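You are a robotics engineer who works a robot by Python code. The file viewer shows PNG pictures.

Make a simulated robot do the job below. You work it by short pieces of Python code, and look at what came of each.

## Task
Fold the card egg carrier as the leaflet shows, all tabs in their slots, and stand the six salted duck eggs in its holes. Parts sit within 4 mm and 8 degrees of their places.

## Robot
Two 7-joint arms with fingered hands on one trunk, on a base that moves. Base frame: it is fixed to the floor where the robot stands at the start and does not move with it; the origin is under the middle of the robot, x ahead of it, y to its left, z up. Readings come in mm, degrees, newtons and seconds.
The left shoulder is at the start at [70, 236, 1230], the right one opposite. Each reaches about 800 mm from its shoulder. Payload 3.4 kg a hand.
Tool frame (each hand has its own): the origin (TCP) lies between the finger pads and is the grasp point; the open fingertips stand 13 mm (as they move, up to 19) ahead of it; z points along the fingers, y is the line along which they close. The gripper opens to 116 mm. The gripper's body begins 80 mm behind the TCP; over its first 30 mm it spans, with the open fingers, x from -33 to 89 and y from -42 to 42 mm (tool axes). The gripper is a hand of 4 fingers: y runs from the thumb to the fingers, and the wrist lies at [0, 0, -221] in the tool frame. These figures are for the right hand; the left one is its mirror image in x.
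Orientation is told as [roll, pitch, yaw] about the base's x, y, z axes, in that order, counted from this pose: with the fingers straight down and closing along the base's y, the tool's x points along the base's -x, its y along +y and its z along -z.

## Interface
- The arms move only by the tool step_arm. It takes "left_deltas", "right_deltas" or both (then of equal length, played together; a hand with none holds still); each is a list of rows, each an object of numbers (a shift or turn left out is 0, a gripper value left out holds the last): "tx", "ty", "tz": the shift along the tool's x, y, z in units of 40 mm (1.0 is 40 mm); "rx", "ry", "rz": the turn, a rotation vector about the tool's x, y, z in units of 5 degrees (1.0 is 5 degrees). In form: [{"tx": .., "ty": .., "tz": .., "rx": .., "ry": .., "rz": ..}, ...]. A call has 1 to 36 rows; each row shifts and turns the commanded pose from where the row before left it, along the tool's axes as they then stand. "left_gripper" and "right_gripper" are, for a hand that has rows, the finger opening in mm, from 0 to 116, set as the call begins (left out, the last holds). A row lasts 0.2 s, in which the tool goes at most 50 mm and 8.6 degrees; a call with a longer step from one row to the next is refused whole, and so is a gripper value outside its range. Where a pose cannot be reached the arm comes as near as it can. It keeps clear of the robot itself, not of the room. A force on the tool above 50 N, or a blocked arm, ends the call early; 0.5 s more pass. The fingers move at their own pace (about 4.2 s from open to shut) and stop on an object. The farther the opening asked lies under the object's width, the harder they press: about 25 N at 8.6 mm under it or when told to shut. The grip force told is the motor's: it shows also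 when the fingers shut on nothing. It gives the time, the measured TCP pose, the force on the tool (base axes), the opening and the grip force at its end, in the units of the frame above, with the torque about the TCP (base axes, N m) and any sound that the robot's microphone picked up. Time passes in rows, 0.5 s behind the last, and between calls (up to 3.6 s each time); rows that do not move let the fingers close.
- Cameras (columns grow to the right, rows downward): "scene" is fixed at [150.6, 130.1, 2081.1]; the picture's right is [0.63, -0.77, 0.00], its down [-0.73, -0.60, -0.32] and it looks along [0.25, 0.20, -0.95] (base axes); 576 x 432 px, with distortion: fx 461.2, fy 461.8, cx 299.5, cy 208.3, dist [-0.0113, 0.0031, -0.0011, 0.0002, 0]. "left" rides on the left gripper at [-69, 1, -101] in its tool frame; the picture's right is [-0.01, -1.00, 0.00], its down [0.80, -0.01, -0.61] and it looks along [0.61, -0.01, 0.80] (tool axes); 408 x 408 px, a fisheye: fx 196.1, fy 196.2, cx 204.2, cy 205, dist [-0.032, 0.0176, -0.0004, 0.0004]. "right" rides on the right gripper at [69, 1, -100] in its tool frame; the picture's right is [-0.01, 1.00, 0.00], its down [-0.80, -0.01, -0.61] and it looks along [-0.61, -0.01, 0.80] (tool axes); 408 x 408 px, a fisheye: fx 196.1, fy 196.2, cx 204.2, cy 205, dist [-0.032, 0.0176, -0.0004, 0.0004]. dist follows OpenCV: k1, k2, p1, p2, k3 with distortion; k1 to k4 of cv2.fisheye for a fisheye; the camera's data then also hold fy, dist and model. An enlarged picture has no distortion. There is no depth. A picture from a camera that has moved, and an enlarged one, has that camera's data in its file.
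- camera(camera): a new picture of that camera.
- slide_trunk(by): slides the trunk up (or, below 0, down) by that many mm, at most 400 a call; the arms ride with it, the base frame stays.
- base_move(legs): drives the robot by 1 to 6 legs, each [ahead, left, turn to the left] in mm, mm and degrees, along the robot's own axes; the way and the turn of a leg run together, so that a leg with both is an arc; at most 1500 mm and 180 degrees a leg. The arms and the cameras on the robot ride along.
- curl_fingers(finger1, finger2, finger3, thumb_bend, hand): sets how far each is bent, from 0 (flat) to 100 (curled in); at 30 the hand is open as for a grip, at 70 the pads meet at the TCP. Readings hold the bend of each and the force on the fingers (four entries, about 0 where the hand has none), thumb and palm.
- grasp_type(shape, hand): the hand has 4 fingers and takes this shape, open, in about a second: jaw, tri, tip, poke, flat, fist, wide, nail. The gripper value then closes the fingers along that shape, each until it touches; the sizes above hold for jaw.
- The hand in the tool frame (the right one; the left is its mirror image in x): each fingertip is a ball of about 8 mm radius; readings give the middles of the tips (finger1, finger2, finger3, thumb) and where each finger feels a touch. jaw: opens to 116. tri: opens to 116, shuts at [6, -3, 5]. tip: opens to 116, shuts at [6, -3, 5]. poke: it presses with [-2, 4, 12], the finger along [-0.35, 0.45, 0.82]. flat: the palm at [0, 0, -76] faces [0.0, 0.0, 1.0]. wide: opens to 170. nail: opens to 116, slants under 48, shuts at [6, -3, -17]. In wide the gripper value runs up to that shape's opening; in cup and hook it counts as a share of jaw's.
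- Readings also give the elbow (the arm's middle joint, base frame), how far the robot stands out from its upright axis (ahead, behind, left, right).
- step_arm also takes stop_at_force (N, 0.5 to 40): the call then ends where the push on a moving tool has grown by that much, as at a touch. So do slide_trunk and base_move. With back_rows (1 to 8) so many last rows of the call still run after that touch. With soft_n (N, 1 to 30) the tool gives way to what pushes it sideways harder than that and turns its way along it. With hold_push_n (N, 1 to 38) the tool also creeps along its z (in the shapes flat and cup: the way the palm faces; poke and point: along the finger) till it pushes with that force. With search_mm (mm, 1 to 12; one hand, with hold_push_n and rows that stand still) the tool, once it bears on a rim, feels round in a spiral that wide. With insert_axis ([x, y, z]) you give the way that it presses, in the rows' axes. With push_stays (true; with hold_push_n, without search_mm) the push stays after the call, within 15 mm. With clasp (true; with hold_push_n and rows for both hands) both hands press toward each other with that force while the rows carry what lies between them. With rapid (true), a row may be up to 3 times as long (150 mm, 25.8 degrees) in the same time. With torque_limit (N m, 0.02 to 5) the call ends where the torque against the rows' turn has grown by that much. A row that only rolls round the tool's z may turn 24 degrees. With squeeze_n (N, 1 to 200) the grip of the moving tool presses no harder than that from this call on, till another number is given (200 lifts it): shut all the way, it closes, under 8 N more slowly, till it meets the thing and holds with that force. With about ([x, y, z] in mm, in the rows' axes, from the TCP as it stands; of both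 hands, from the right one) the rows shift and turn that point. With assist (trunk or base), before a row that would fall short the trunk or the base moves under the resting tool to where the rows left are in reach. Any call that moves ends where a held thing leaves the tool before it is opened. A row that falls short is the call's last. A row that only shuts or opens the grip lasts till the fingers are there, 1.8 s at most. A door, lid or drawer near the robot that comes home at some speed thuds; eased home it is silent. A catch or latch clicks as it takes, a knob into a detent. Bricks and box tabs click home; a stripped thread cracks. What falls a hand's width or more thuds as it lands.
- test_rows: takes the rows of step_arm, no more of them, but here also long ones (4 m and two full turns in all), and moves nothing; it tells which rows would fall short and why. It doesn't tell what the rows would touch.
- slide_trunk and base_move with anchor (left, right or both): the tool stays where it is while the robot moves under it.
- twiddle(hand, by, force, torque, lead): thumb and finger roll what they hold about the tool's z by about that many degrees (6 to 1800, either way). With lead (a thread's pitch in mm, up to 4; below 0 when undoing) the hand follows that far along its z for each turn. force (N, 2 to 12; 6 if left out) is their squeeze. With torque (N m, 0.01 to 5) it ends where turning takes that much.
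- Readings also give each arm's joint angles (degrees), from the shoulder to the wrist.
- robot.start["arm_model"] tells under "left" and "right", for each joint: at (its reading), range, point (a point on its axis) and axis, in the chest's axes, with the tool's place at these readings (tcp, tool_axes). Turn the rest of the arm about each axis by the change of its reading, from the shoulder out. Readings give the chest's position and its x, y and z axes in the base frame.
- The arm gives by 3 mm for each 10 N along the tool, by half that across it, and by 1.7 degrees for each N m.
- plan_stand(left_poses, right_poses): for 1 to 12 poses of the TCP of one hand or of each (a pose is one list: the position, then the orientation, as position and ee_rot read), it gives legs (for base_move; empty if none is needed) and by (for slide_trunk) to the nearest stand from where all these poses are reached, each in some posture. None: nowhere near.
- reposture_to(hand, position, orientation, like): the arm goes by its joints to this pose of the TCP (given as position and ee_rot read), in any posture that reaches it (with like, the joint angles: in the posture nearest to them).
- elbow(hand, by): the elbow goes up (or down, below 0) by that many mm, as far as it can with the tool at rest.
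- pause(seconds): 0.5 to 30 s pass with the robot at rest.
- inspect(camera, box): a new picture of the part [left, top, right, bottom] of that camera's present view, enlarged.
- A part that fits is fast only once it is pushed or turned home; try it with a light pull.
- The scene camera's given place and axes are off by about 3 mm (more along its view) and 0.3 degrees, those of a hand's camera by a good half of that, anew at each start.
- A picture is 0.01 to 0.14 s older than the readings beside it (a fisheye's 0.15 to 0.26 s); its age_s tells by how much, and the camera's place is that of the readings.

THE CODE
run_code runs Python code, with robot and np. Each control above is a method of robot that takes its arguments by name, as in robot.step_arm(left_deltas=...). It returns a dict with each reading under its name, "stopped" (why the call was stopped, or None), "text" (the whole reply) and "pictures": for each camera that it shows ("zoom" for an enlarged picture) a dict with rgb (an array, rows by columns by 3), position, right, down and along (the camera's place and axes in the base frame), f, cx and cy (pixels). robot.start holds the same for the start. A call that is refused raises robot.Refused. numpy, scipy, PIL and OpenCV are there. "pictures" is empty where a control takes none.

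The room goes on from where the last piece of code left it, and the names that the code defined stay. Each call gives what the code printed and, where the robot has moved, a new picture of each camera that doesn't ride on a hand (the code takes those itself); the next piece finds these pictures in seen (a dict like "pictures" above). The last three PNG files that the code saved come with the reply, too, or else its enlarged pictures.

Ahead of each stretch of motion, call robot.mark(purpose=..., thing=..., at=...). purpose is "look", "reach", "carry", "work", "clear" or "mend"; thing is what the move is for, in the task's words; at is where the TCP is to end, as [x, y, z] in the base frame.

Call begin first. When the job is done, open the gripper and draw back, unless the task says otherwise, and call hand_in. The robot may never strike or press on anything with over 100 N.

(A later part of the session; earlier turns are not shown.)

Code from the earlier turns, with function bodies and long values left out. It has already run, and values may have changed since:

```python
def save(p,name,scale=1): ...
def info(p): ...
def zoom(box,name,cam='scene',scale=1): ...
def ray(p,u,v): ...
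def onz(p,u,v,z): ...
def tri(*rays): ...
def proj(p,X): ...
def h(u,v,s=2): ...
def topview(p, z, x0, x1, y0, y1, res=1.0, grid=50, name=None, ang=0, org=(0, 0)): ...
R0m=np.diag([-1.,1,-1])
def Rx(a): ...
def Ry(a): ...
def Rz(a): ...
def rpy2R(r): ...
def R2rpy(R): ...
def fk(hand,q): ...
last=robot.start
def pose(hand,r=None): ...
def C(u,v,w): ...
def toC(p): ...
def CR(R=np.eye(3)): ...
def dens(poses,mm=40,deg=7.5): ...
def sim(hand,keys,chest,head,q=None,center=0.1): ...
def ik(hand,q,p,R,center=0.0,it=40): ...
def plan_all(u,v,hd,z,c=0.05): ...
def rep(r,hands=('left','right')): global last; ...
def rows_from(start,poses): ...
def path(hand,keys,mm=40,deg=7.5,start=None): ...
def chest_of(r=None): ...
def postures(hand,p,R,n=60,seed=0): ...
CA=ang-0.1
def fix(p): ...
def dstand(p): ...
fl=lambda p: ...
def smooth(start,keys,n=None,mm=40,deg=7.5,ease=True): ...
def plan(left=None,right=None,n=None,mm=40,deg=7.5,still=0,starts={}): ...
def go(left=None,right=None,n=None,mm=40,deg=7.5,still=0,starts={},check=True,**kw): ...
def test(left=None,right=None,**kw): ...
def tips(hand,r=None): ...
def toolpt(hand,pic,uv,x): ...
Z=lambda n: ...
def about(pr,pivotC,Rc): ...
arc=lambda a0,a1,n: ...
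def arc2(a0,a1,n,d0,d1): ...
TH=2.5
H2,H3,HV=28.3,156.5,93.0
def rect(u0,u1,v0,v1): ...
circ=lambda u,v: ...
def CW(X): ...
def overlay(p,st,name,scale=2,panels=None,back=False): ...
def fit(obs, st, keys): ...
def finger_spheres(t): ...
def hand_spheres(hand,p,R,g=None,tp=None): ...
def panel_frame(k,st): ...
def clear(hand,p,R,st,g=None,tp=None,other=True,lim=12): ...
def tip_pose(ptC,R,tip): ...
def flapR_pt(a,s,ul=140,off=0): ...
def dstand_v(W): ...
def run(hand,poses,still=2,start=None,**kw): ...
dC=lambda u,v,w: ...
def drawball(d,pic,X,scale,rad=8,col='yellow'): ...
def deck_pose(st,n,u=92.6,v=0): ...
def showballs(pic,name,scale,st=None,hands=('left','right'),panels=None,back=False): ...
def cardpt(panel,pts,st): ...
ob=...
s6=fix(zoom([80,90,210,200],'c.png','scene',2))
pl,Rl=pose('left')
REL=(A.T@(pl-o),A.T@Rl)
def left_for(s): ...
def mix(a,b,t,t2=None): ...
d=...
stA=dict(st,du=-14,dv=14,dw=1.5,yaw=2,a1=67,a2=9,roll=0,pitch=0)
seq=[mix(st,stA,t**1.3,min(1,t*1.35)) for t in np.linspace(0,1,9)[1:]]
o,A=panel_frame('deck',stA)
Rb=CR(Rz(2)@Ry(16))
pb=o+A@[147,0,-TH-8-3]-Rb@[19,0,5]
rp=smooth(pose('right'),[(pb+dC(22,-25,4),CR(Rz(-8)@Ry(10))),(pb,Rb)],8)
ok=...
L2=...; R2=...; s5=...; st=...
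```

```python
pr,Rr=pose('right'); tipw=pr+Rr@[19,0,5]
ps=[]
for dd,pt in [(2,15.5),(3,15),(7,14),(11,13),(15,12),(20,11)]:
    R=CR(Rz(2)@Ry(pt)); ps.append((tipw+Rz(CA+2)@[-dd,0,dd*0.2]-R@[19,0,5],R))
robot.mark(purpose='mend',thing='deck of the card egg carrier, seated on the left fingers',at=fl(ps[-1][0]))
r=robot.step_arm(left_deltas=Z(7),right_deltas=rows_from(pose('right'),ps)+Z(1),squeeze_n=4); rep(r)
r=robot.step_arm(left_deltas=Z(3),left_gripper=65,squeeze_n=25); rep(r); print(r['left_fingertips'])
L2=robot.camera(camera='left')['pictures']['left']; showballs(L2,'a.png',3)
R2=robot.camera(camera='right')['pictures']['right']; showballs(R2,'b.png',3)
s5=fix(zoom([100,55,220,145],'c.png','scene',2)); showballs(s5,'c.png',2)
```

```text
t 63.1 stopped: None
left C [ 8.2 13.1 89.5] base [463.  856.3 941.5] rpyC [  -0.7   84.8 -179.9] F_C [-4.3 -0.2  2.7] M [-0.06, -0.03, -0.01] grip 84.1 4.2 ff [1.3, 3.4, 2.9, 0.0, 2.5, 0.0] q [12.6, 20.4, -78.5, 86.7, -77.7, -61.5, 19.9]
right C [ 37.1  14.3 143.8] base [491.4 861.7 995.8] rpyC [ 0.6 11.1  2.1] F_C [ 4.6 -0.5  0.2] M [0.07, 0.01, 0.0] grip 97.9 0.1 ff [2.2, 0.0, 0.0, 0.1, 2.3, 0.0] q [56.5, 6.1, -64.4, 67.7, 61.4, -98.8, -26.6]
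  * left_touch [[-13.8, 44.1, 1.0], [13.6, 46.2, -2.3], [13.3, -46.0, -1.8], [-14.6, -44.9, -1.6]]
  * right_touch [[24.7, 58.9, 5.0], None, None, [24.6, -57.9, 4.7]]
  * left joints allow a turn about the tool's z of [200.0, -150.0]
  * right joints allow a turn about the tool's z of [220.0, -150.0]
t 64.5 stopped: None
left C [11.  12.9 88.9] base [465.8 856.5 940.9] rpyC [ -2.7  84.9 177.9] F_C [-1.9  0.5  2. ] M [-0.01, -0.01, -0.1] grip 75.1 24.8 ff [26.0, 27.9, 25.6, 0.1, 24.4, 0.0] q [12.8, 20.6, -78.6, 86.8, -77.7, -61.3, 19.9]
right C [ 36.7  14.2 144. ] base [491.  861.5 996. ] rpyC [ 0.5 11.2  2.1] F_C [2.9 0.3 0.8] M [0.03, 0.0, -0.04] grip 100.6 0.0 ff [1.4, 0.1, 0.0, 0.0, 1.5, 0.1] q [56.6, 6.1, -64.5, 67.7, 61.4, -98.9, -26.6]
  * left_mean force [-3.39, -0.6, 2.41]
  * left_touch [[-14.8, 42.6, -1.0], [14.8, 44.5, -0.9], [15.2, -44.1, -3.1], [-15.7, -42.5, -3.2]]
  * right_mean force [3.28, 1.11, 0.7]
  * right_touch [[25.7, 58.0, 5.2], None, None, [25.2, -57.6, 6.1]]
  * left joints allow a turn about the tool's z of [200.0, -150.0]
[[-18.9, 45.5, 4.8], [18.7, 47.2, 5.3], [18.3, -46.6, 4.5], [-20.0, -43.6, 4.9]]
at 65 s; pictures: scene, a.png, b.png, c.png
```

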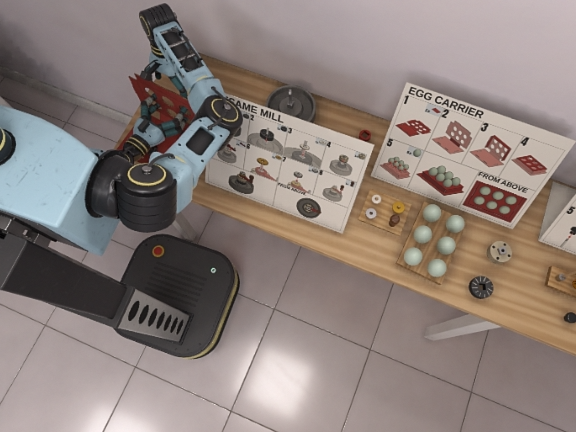

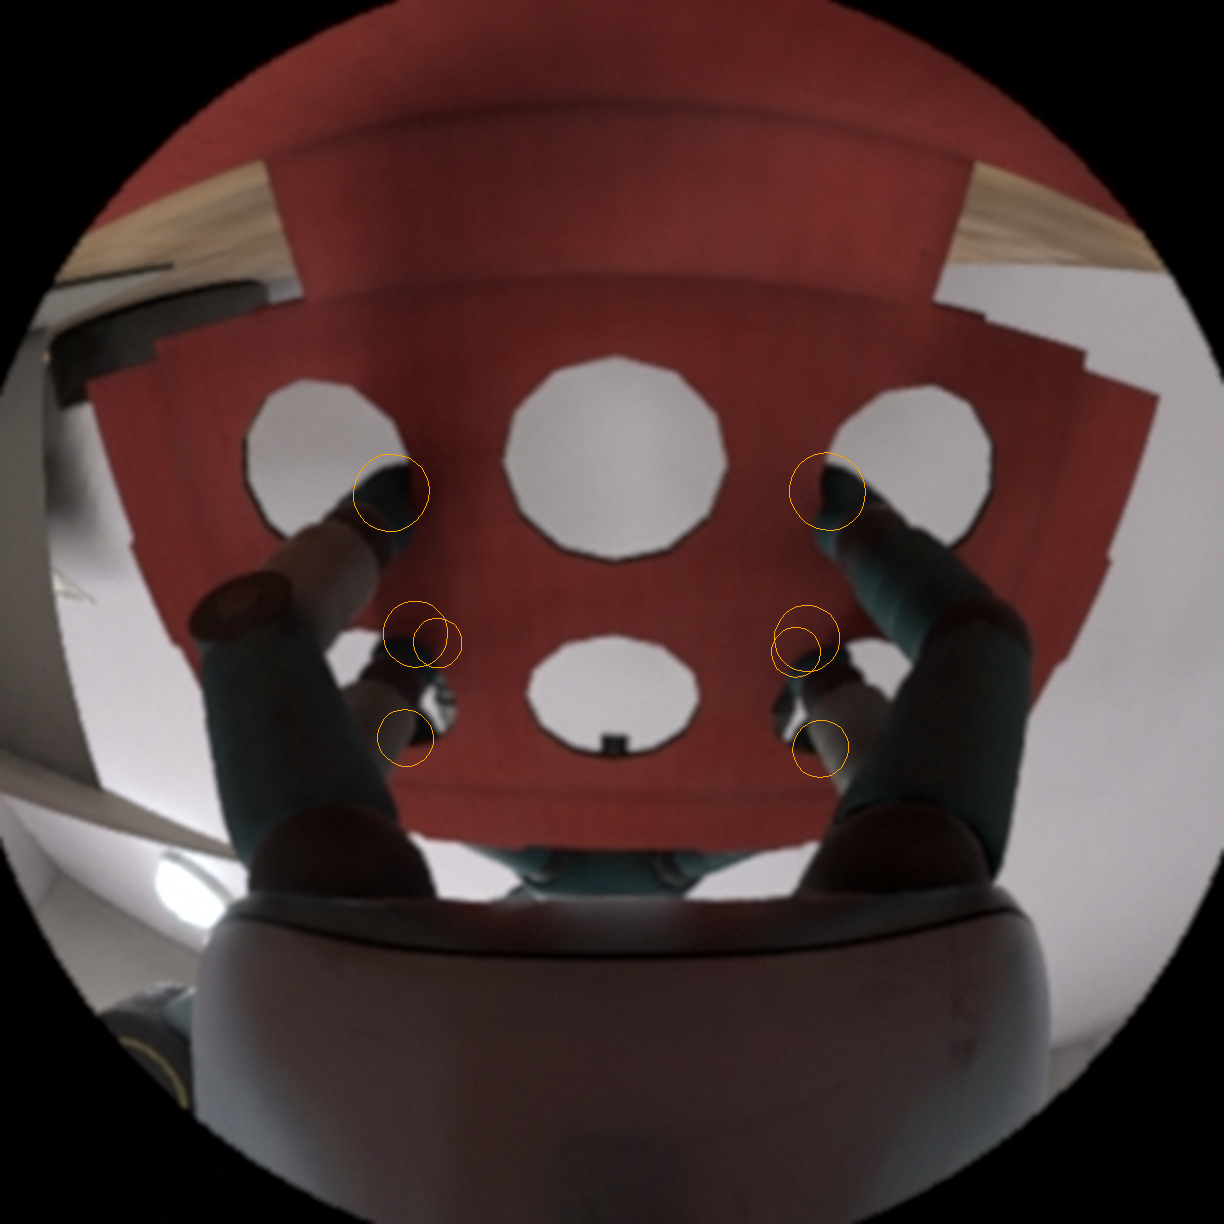

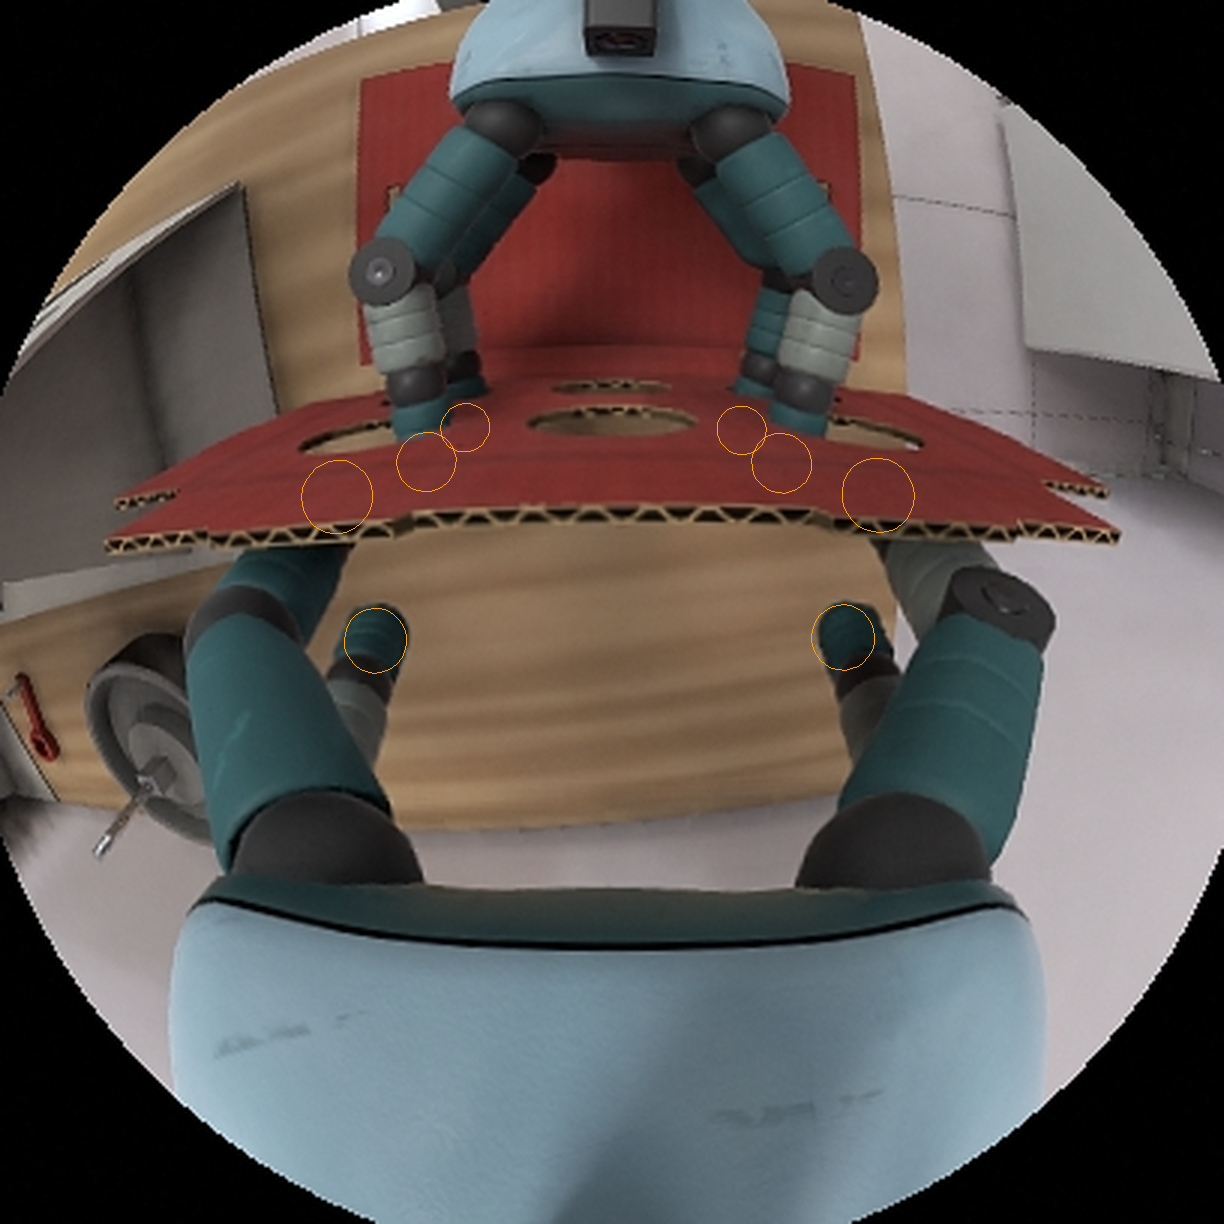

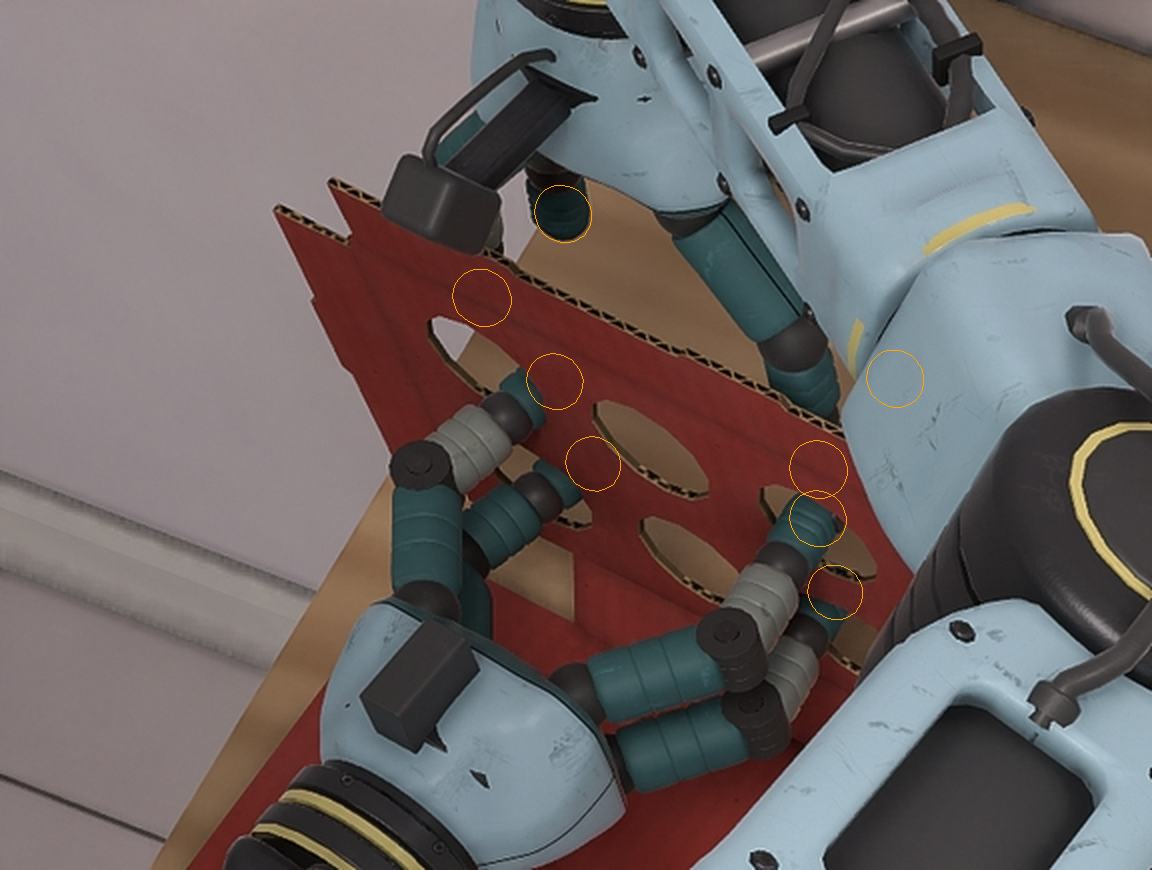

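```python
ob=[(s5,h(273,210),'L',(152.2,120.7,0)),(s5,h(327,183),'T',(183.7,90,0)),(s5,h(574,554),'wall',(H2,55,0)),(s5,h(574,621),'base',(0,55,0)),
 (L2,h(934,300,3),'wall',(H2,55,0)),(L2,h(304,298,3),'wall',(H2,-55,0)),(L2,h(86,384,3),'R',(33.3,-120.7,0)),(L2,h(1159,396,3),'L',(33.3,120.7,0)),(L2,h(616,356,3),'deck',(44.2,0,0)),(L2,h(614,634,3),'deck',(101.6,0,0)),(L2,h(975,161,3),'base',(0,55,0)),(L2,h(264,159,3),'base',(0,-55,0)),
 (R2,h(113,498,3),'R',(152.2,-120.7,0)),(R2,h(1108,486,3),'L',(152.2,120.7,0)),(R2,h(105,540,3),'T',(183.7,-90,0)),(R2,h(1119,529,3),'T',(183.7,90,0)),(R2,h(360,80,3),'base',(-145.3,-111,0)),(R2,h(854,76,3),'base',(-145.3,111,0))]
st=fit(ob,st,['du','dv','dw','yaw','a1','a2'])
def deckR(st): return panel_frame('deck',st)[1]@Ry(90)   # upright frame that leans with the deck
def side_pose(side,a,s,yaw,st,ul=142,off=0,tilt=0,lean=0,g=100):
    sg=1 if side=='L' else -1
    R=deckR(st)@Ry(lean)@Rx(tilt)@Rz(sg*yaw)@R0m
    pt=CW(cardpt(side,[ul,sg*(HV+s),-TH-8-off],{**st,side:a}))[0]
    return (pt-R@np.array([19,sg*(g/2+8),5]),R)
for a,s,yaw in [(0,24,22),(30,23,25),(60,22,25),(90,21,25),(110,21,25),(130,21,23),(150,21,20),(165,21,17),(178,21,15)]:
    p,R=side_pose('R',a,s,yaw,st,lean=-2); print(a,toC(p),clear('right',p,R,{**st,'R':a},100))
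```

```text
{'du': -10.0, 'dv': 13.1, 'dw': 2.1, 'yaw': 1.9, 'a1': 62.5, 'a2': 25.1} res mm [ 0.4  1.1  0.   1.4  0.9 -1.4  0.6  0.7  0.5  0.8  0.2 -0.   0.1 -0.1  0.4  0.3  0.4  0.7  0.4  1.8  1.7  0.1 -1.  -0.3  0.2  0.4 -0.4  1.3 -0.1 -0.  -0.6
  0.4  0.4  0.7 -0.3  0.5]
0 [ 60.  -55.  145.1] {'R': (-0.3, 'f3d')}
30 [ 49.6 -58.6 145.6] {'R': (-0.4, 'f3d'), 'stand': (32.8, 'f3p')}
60 [ 38.  -53.9 146.1] {'R': (-0.4, 'f3d'), 'stand': (32.6, 'f2p')}
90 [ 30.5 -44.6 146.4] {'R': (-0.4, 'f3d')}
110 [ 27.9 -36.8 146.5] {'deck': (11.9, 'f2d'), 'R': (-0.3, 'f3d'), 'T': (11.2, 'f0d'), 'other': (34.5, 'f3tip')}
130 [ 26.5 -27.3 146.5] {'deck': (4.8, 'f2d'), 'R': (-0.2, 'f3d'), 'T': (4.3, 'f2d'), 'other': (28.8, 'f3tip')}
150 [ 27.  -17.8 146.4] {'deck': (5.1, 'f2d'), 'R': (-0.1, 'f3d'), 'T': (3.1, 'f2d'), 'other': (23.4, 'f0tip')}
165 [ 28.2 -11.2 146.2] {'deck': (7.0, 'f0d'), 'R': (0.0, 'f3tip'), 'T': (4.2, 'f0d'), 'other': (20.6, 'f0tip')}
178 [ 30.7  -6.8 146.1] {'deck': (3.2, 'f3tip'), 'R': (-0.0, 'f3tip'), 'T': (2.6, 'f3d'), 'other': (19.7, 'f0tip')}
at 65 s; pictures: none, as the robot has not moved
```

```python
pr,Rr=pose('right')
s0=side_pose('R',0,24,22,st,off=5,lean=-2)
ps=smooth(pose('right'),[(pr+dC(8,-6,0),Rr),s0],5)
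ps+=[side_pose('R',a,s,yaw,st,lean=-2) for a,s,yaw in [(0,24,22),(10,24,23),(20,23.5,24),(32,23,25),(45,22.5,25)]]
for p,R in ps[:5]: print(clear('right',p,R,st,100))
robot.mark(purpose='work',thing='fold the right flap of the card egg carrier',at=fl(side_pose('R',170,21,15,st)[0]))
r=run('right',ps,still=3)
R2=robot.camera(camera='right')['pictures']['right']; showballs(R2,'b.png',3,{**st,'R':45},panels=['deck','R','T'])
L2=robot.camera(camera='left')['pictures']['left']; showballs(L2,'a.png',2.5,{**st,'R':45},panels=['deck','R','T'])
```

```text
{'deck': (9.3, 'f3tip'), 'T': (10.7, 'f3d'), 'other': (22.9, 'f0tip')}
{'deck': (11.6, 'f3tip'), 'other': (31.0, 'f0tip')}
{'R': (11.8, 'f3tip')}
{'R': (9.6, 'f3tip')}
{'R': (4.7, 'f3d')}
t 67.7 stopped: None
left C [ 7.9 12.9 90.3] base [462.7 856.  942.3] rpyC [ -2.6  85.  177.3] F_C [-6.9 -0.2  5.4] M [0.03, -0.13, -0.45] grip 74.6 24.9 ff [27.5, 28.6, 28.2, 0.0, 26.7, 0.0] q [12.8, 21.1, -78.8, 87.2, -77.9, -60.9, 20.1]
right C [ 45.7 -55.6 145.6] base [510.1 793.8 997.6] rpyC [  0.   -0.1 -22.6] F_C [ 6.1 -0.7 -1. ] M [0.09, -0.05, 0.28] grip 101.2 0.0 ff [0.0, 0.1, 0.1, 0.0, 5.7, 0.1] q [50.4, 22.5, -63.2, 91.7, 53.7, -98.5, 2.3]
  * left_mean force [-6.72, -0.59, 5.09]
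  * left_touch [[-14.9, 43.1, -2.6], [15.6, 43.9, -4.3], [15.1, -44.0, -3.6], [-17.9, -41.8, -2.1]]
  * right_mean force [5.26, -0.05, -1.25]
  * right_touch [None, None, None, [24.4, -59.2, -1.3]]
  * right joints allow a turn about the tool's z of [190.0, -180.0]
at 68 s; pictures: scene, b.png, a.png
```

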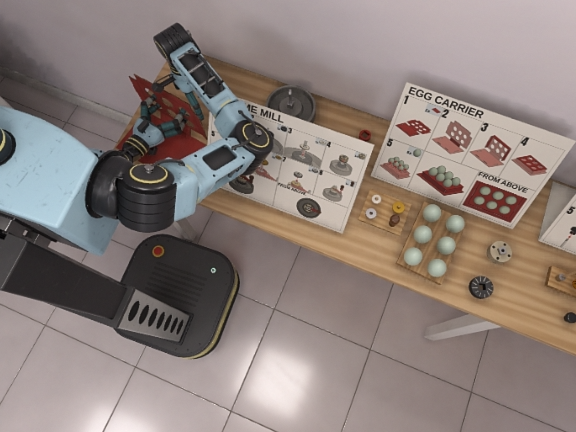

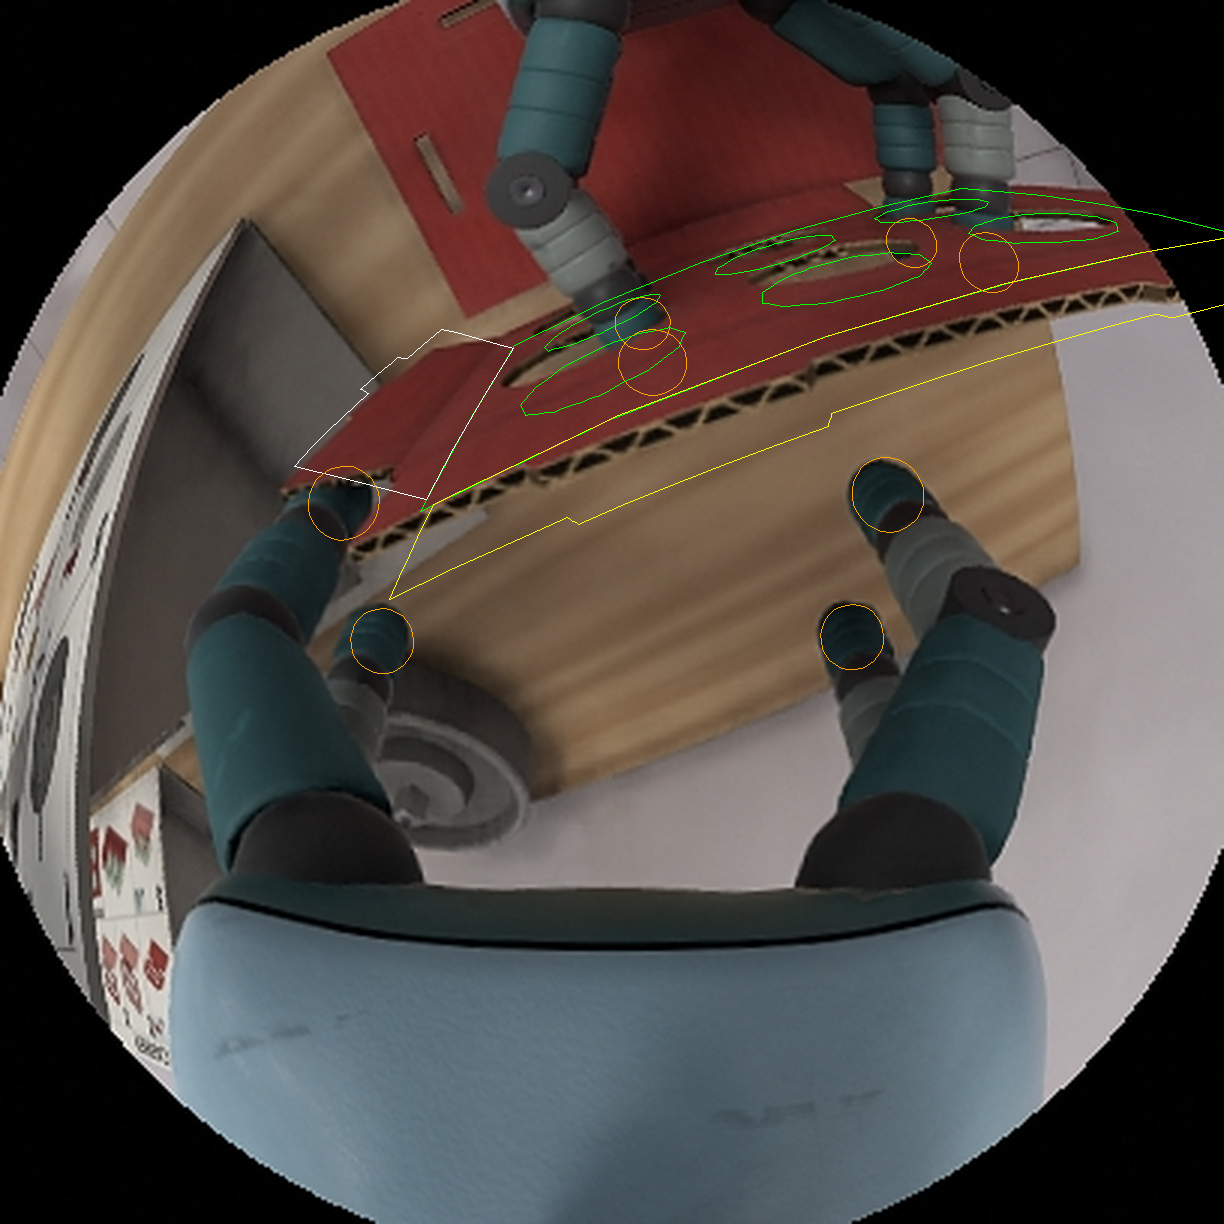

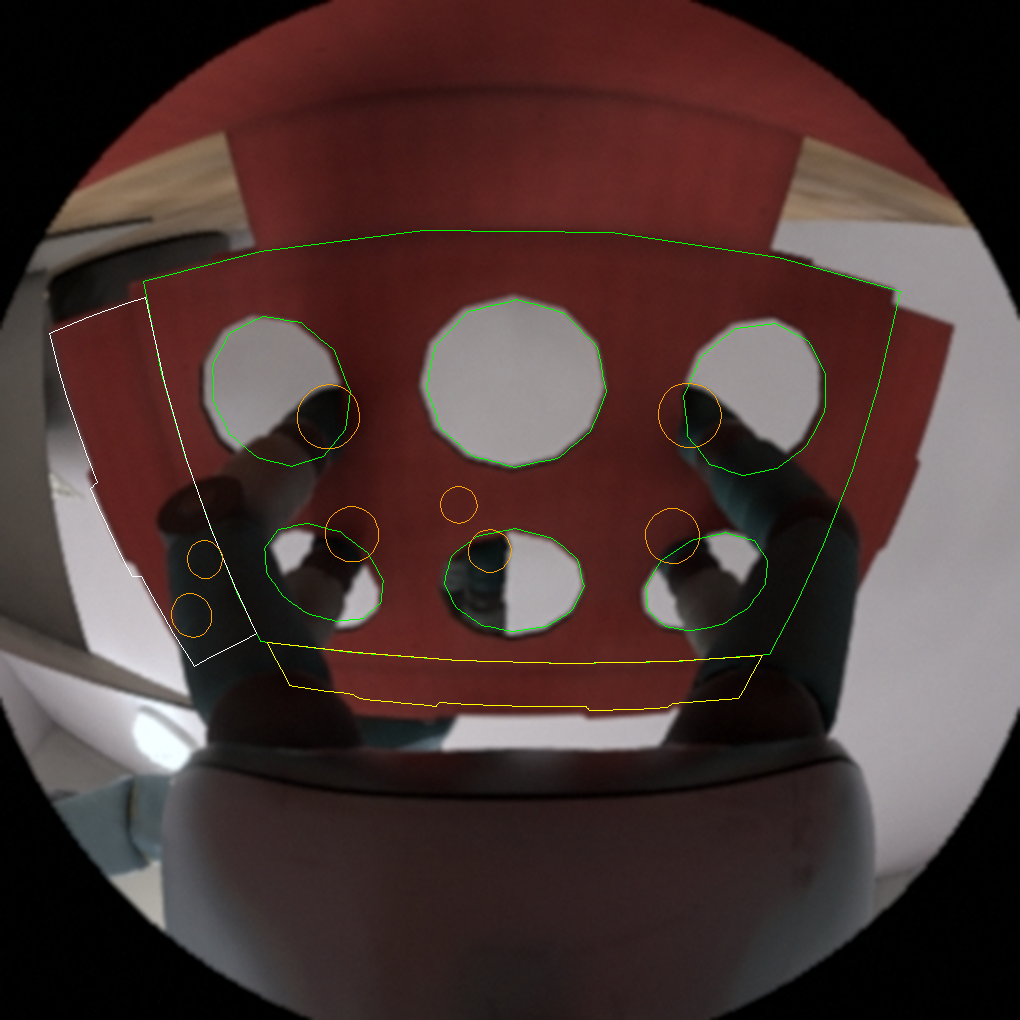

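```python
z=zoom([80,105,190,205],'a.png','right',2.5)
s5=fix(zoom([100,55,220,145],'c.png','scene',2))
ob=[(R2,h(280,490,3),'R',(152.2,-120.7,0)),(R2,h(393,467,3),'R',(152.2,-93,0)),(R2,h(430,350,3),'R',(33.3,-120.7,0)),(R2,h(346,551,3),'T',(183.7,-90,0)),(R2,h(468,319,3),'base',(0,-111,0)),(R2,h(326,55,3),'base',(-145.3,-111,0)),(R2,h(843,182,3),'base',(0,55,0)),
(L2,h(771,247,2.5),'wall',(H2,55,0)),(L2,h(256,245,2.5),'wall',(H2,-55,0)),(L2,h(955,326,2.5),'L',(33.3,120.7,0)),(L2,h(513,296,2.5),'deck',(44.2,0,0)),(L2,h(512,530,2.5),'deck',(101.6,0,0)),(L2,h(805,137,2.5),'base',(0,55,0)),(L2,h(224,130,2.5),'base',(0,-55,0))]
stU=dict(st)
stL=fit(ob,st,['du','dv','dw','yaw','a1','a2','R'])
o,A=panel_frame('R',stL); print((C(*tips('right')[3])-o)@A)
```

```text
{'du': -9.8, 'dv': 12.6, 'dw': 0.8, 'yaw': -0.0, 'a1': 65.8, 'a2': 23.6, 'R': 18.2} res mm [-0.3 -0.4  1.3 -0.2  1.5  0.1  0.4  0.   0.1  0.8 -0.7 -0.8  0.2  0.7  0.   0.7 -0.7  0.4 -0.2 -0.5 -0.2  0.3 -0.4  1.2  0.2 -1.1 -1.  -0.4]
[ 142.  -112.9  -10.2]
at 68 s; pictures: a.png, c.png
```

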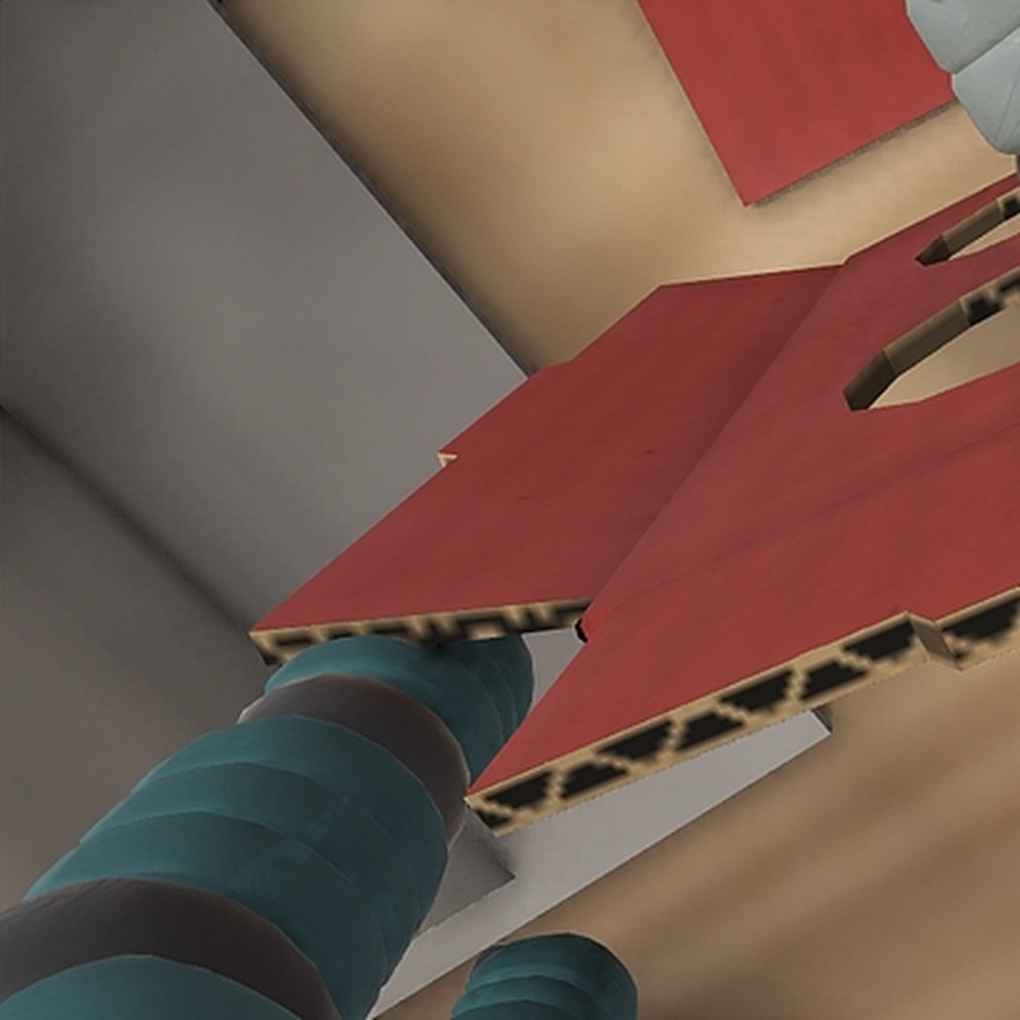

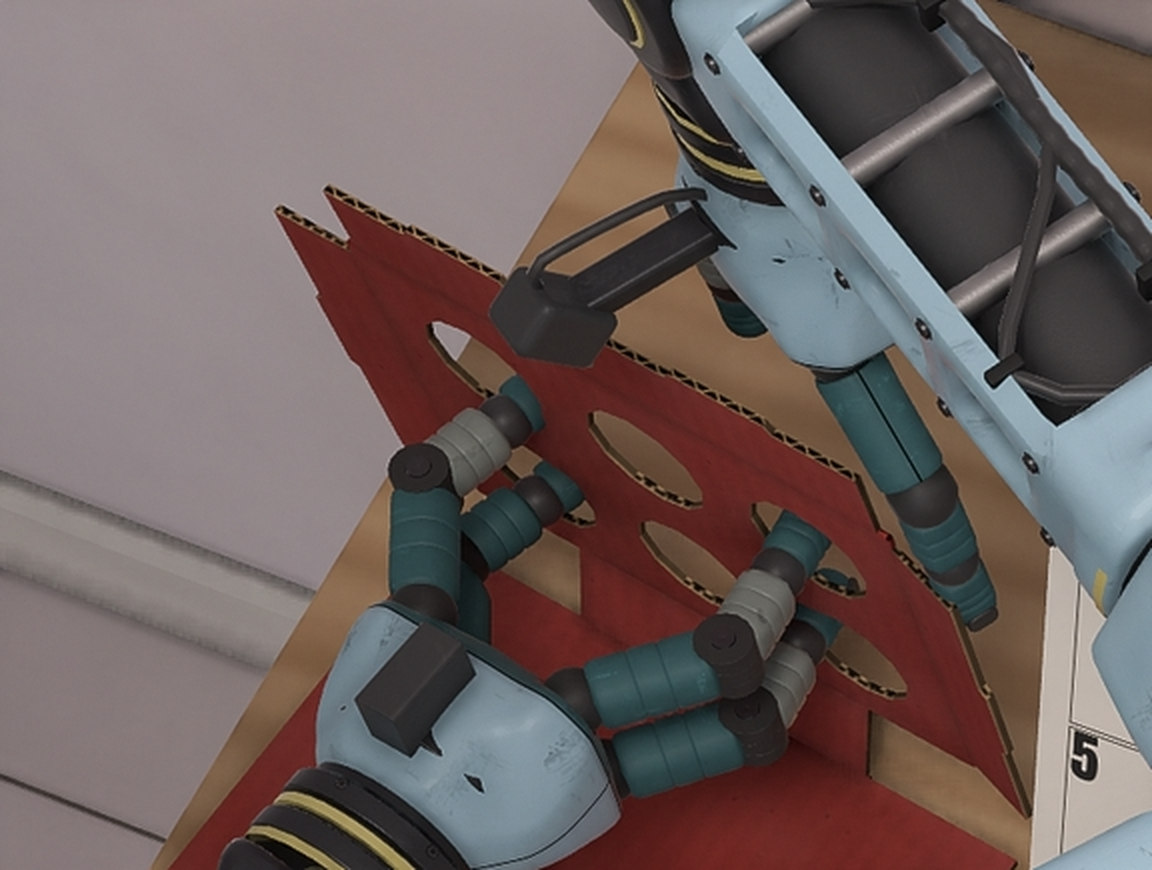

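```python
cmd=ps[-1]
ps=[side_pose('R',a,s,25,stU,off=o_,lean=-2) for a,s,o_ in [(40,22,-6),(52,22,-5),(64,21,-5),(76,20.5,-4),(88,20,-4),(100,20,-4)]]
r=run('right',ps,still=3,start=cmd); cmd=ps[-1]
R2=robot.camera(camera='right')['pictures']['right']; showballs(R2,'b.png',3,{**stU,'R':100},panels=['deck','R','T'])
s5=fix(zoom([100,55,220,145],'c.png','scene',2))
```

```text
t 70.1 stopped: None
left C [ 9.6 14.7 89.9] base [464.1 858.  941.9] rpyC [ -2.7  84.9 177.6] F_C [-2.6  3.9  4.8] M [0.0, -0.01, -0.34] grip 74.7 24.8 ff [26.7, 28.8, 30.4, 0.0, 28.4, 0.0] q [12.9, 21.0, -78.6, 87.0, -77.7, -61.0, 20.1]
right C [ 31.3 -40.7 145.8] base [493.7 806.4 997.8] rpyC [ -0.4  -0.  -22.5] F_C [ 2.7 -6.1  0.4] M [0.07, -0.01, 0.29] grip 99.7 0.0 ff [0.0, 0.0, 0.0, 0.0, 5.0, 0.0] q [50.3, 19.8, -64.2, 91.9, 52.8, -99.5, 4.9]
  * left_mean force [-3.88, 2.98, 4.8]
  * left_touch [[-14.5, 42.9, -1.5], [14.9, 43.8, -4.2], [14.8, -43.9, -4.2], [-17.2, -42.3, -2.2]]
  * right_mean force [4.49, -4.59, -0.27]
  * right_touch [None, None, None, [20.4, -51.7, -1.5]]
  * right joints allow a turn about the tool's z of [190.0, -180.0]
at 70 s; pictures: scene, b.png, c.png
```

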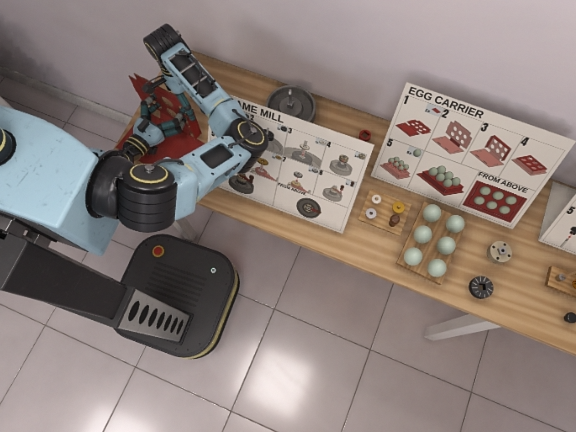

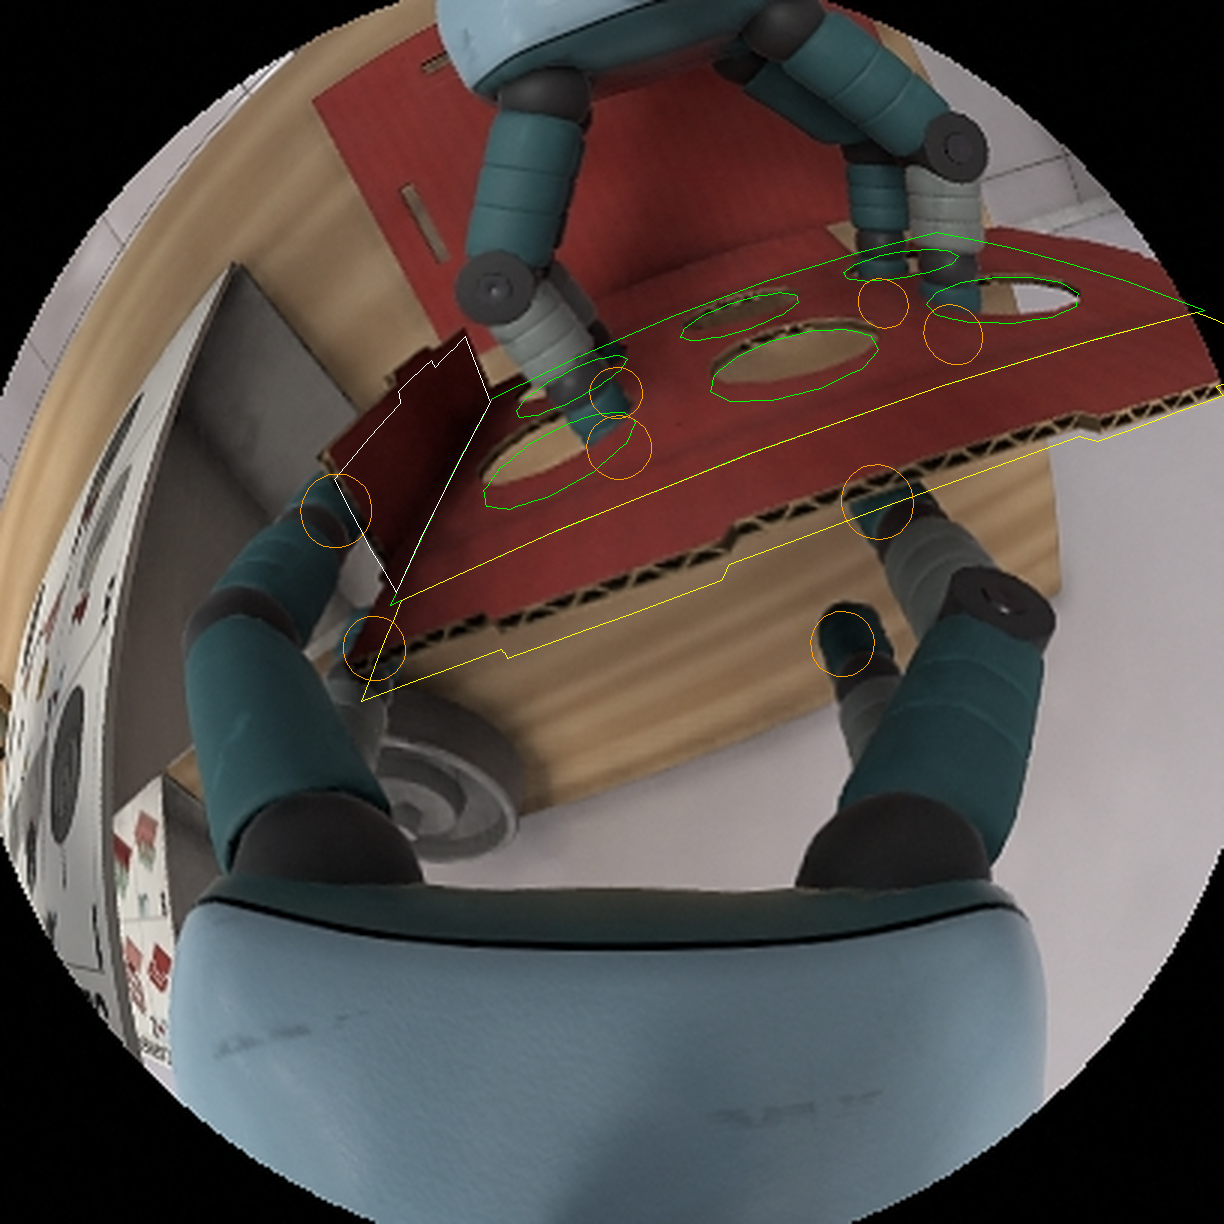

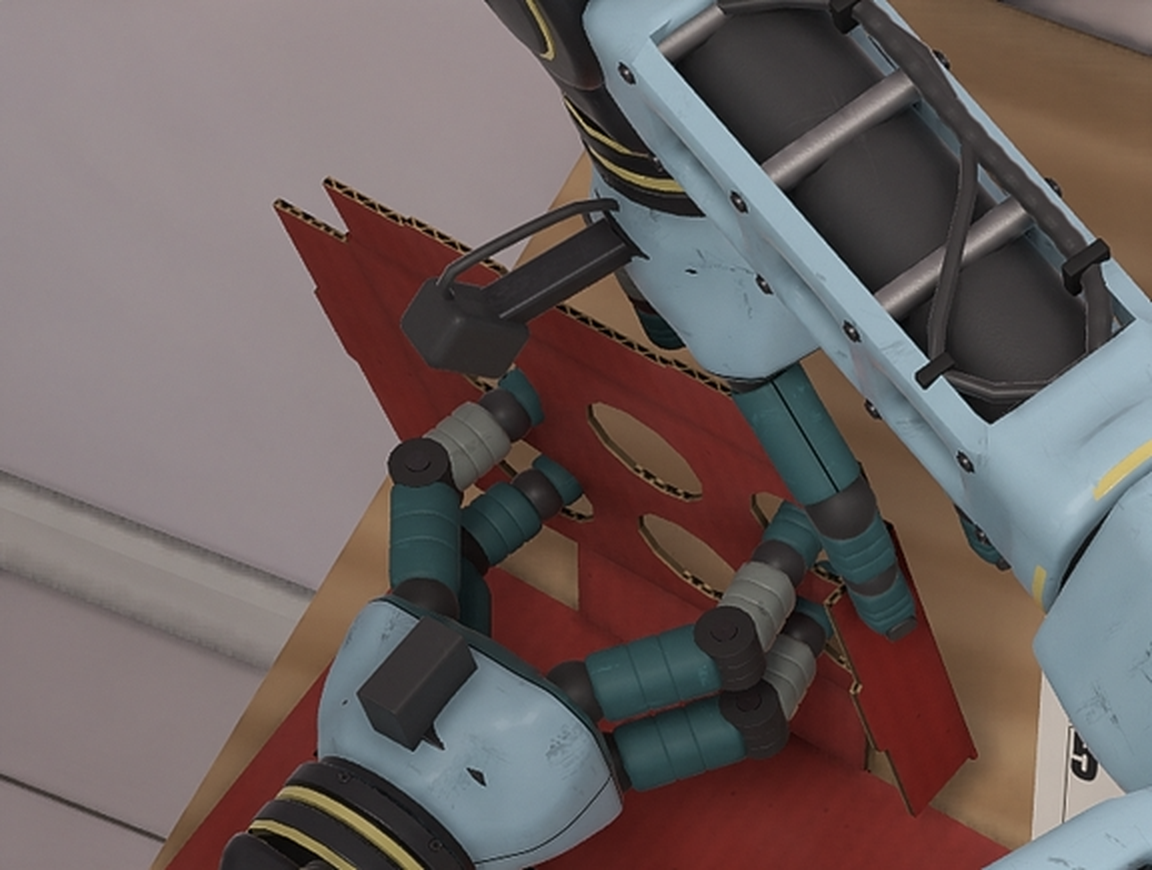

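```python
z=zoom([90,95,225,230],'a.png','right',2.5); z0=z
pr,Rr=pose('right')
ps=[(cmd[0]+dC(1,-5,0),cmd[1]),(cmd[0]+dC(3,-11,0),cmd[1])]
r=run('right',ps,still=3,start=cmd); cmd=ps[-1]
z=zoom([90,95,225,230],'b.png','right',2.5)
```

```text
t 71.7 stopped: None
left C [11.2 14.1 88.7] base [465.8 857.7 940.7] rpyC [ -0.9  84.7 179.3] F_C [0.2 2.9 3.3] M [-0.11, 0.0, -0.28] grip 74.4 24.9 ff [27.4, 30.5, 33.0, 0.1, 30.0, 0.0] q [12.9, 20.8, -78.5, 87.0, -77.5, -61.0, 20.0]
right C [ 35.2 -48.2 147.1] base [498.7 799.6 999.1] rpyC [ -0.2   0.1 -22.6] F_C [ 1.3 -1.7 -1.6] M [0.06, -0.01, 0.13] grip 99.9 0.1 ff [0.0, 0.0, 0.0, 0.0, 1.9, 0.0] q [50.0, 21.4, -63.6, 92.8, 53.3, -99.4, 4.2]
  * left_mean force [-0.84, 2.08, 3.66]
  * left_touch [[-15.2, 42.9, -2.4], [14.5, 44.7, -3.2], [15.2, -44.1, -3.5], [-16.1, -41.7, -1.4]]
  * right_mean force [1.13, -1.68, -0.59]
  * right_touch [None, None, None, [24.0, -52.5, -0.9]]
  * right joints allow a turn about the tool's z of [190.0, -180.0]
at 72 s; pictures: scene, a.png, b.png
```

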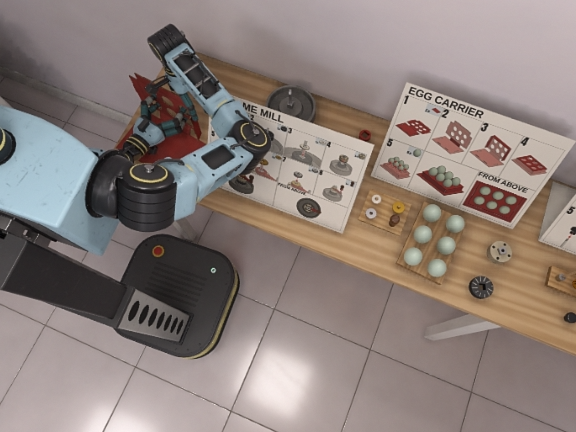

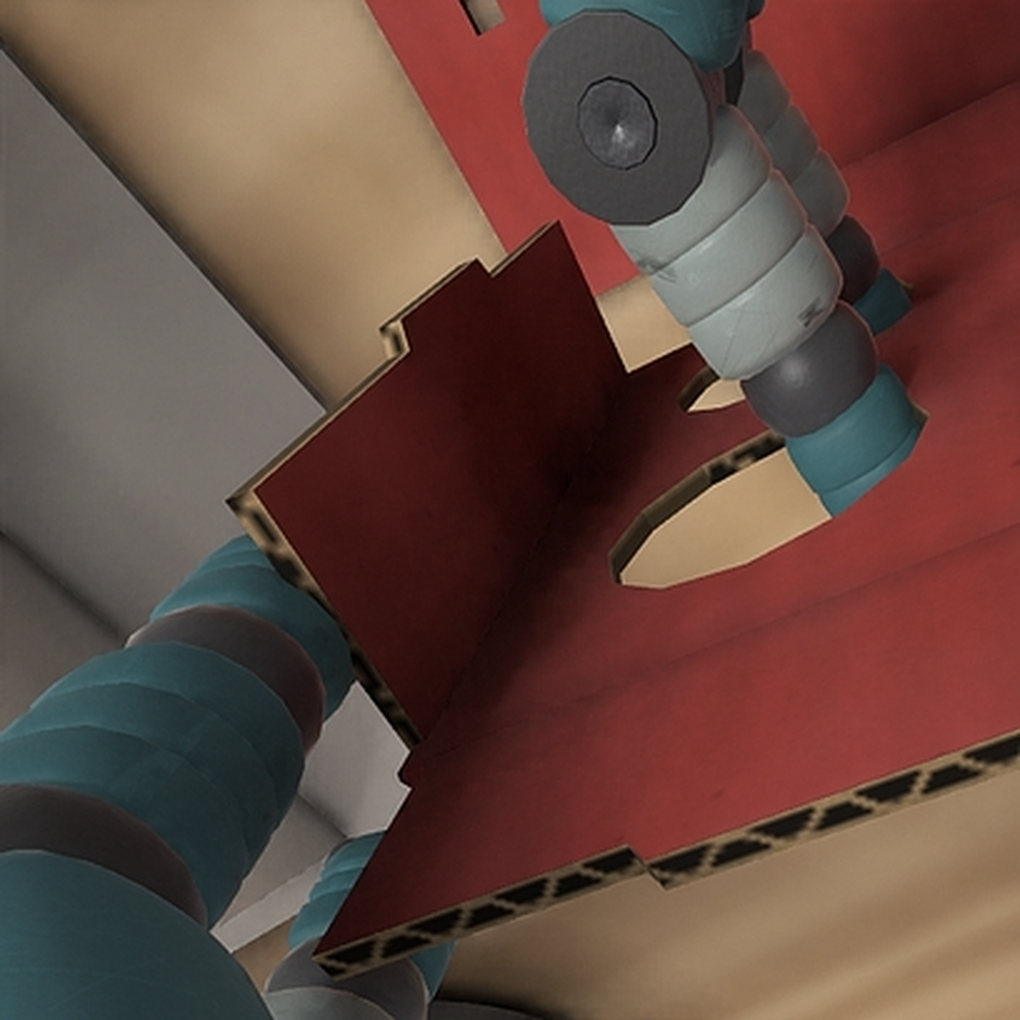

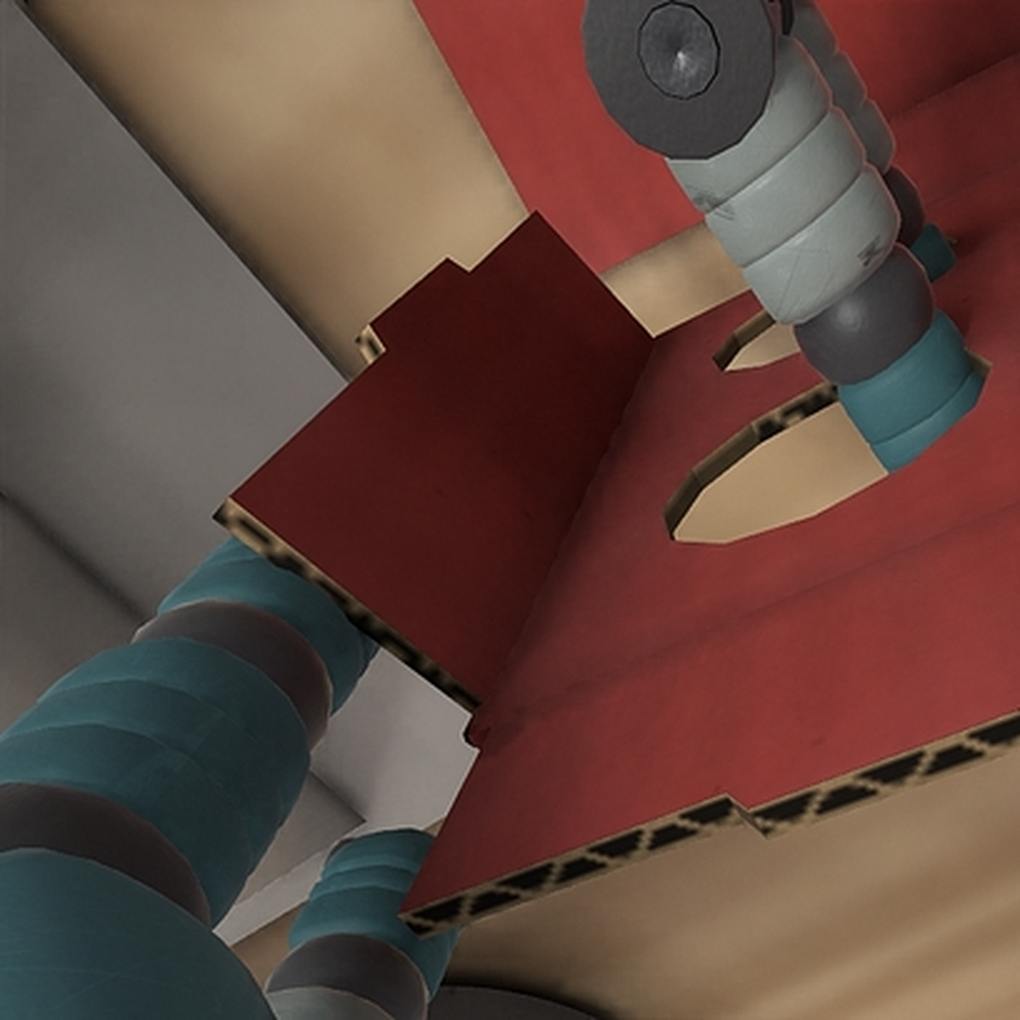

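```python
def ondeck(pic,uv,st,axis,val,scale=2.5):
    o,A=panel_frame('deck',st); c,d=ray(pic,*h(*uv,scale)); c=(c-o)@A; d=d@A; return c+d*(val-c[axis])/d[axis]
def side_angle(pic,st,hinge,tip,r1,r2,side='R',ul=152.2,scale=2.5):
    a=ondeck(pic,hinge,st,0,ul,scale); b=ondeck(pic,tip,st,0,ul,scale); e=ondeck(pic,r2,st,0,183.7,scale)-ondeck(pic,r1,st,0,183.7,scale)
    if e[1]<0: e=-e
    ref=np.degrees(np.arctan2(e[2],e[1])); f=b-a
    ang=np.degrees(np.arctan2(f[2],-f[1]))+ref if side=='R' else np.degrees(np.arctan2(f[2],f[1]))-ref
    print('hinge',a,'len %.1f'%np.linalg.norm(f),'ref %.1f'%ref,'angle %.1f'%ang); return ang
side_angle(z0,stU,(425,739),(254,490),(314,955),(628,845))
side_angle(z0,stU,(628,373),(557,222),(314,955),(628,845),ul=33.3)
side_angle(z,stU,(481,703),(230,497),(399,913),(729,795))
side_angle(z,stU,(654,337),(536,210),(399,913),(729,795),ul=33.3)
print(ondeck(z,(230,497),stU,0,152.2)-ondeck(z,(212,517),stU,0,152.2))
```

```text
hinge [152.2 -89.    6.8] len 26.0 ref -2.4 angle 95.1
hinge [ 33.3 -89.6   5. ] len 25.3 ref -2.4 angle 93.6
hinge [152.2 -90.8   3.2] len 26.3 ref -2.4 angle 73.7
hinge [ 33.3 -90.4   4.2] len 26.0 ref -2.4 angle 72.3
[0.  2.7 0.7]
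at 72 s; pictures: none, as the robot has not moved
```

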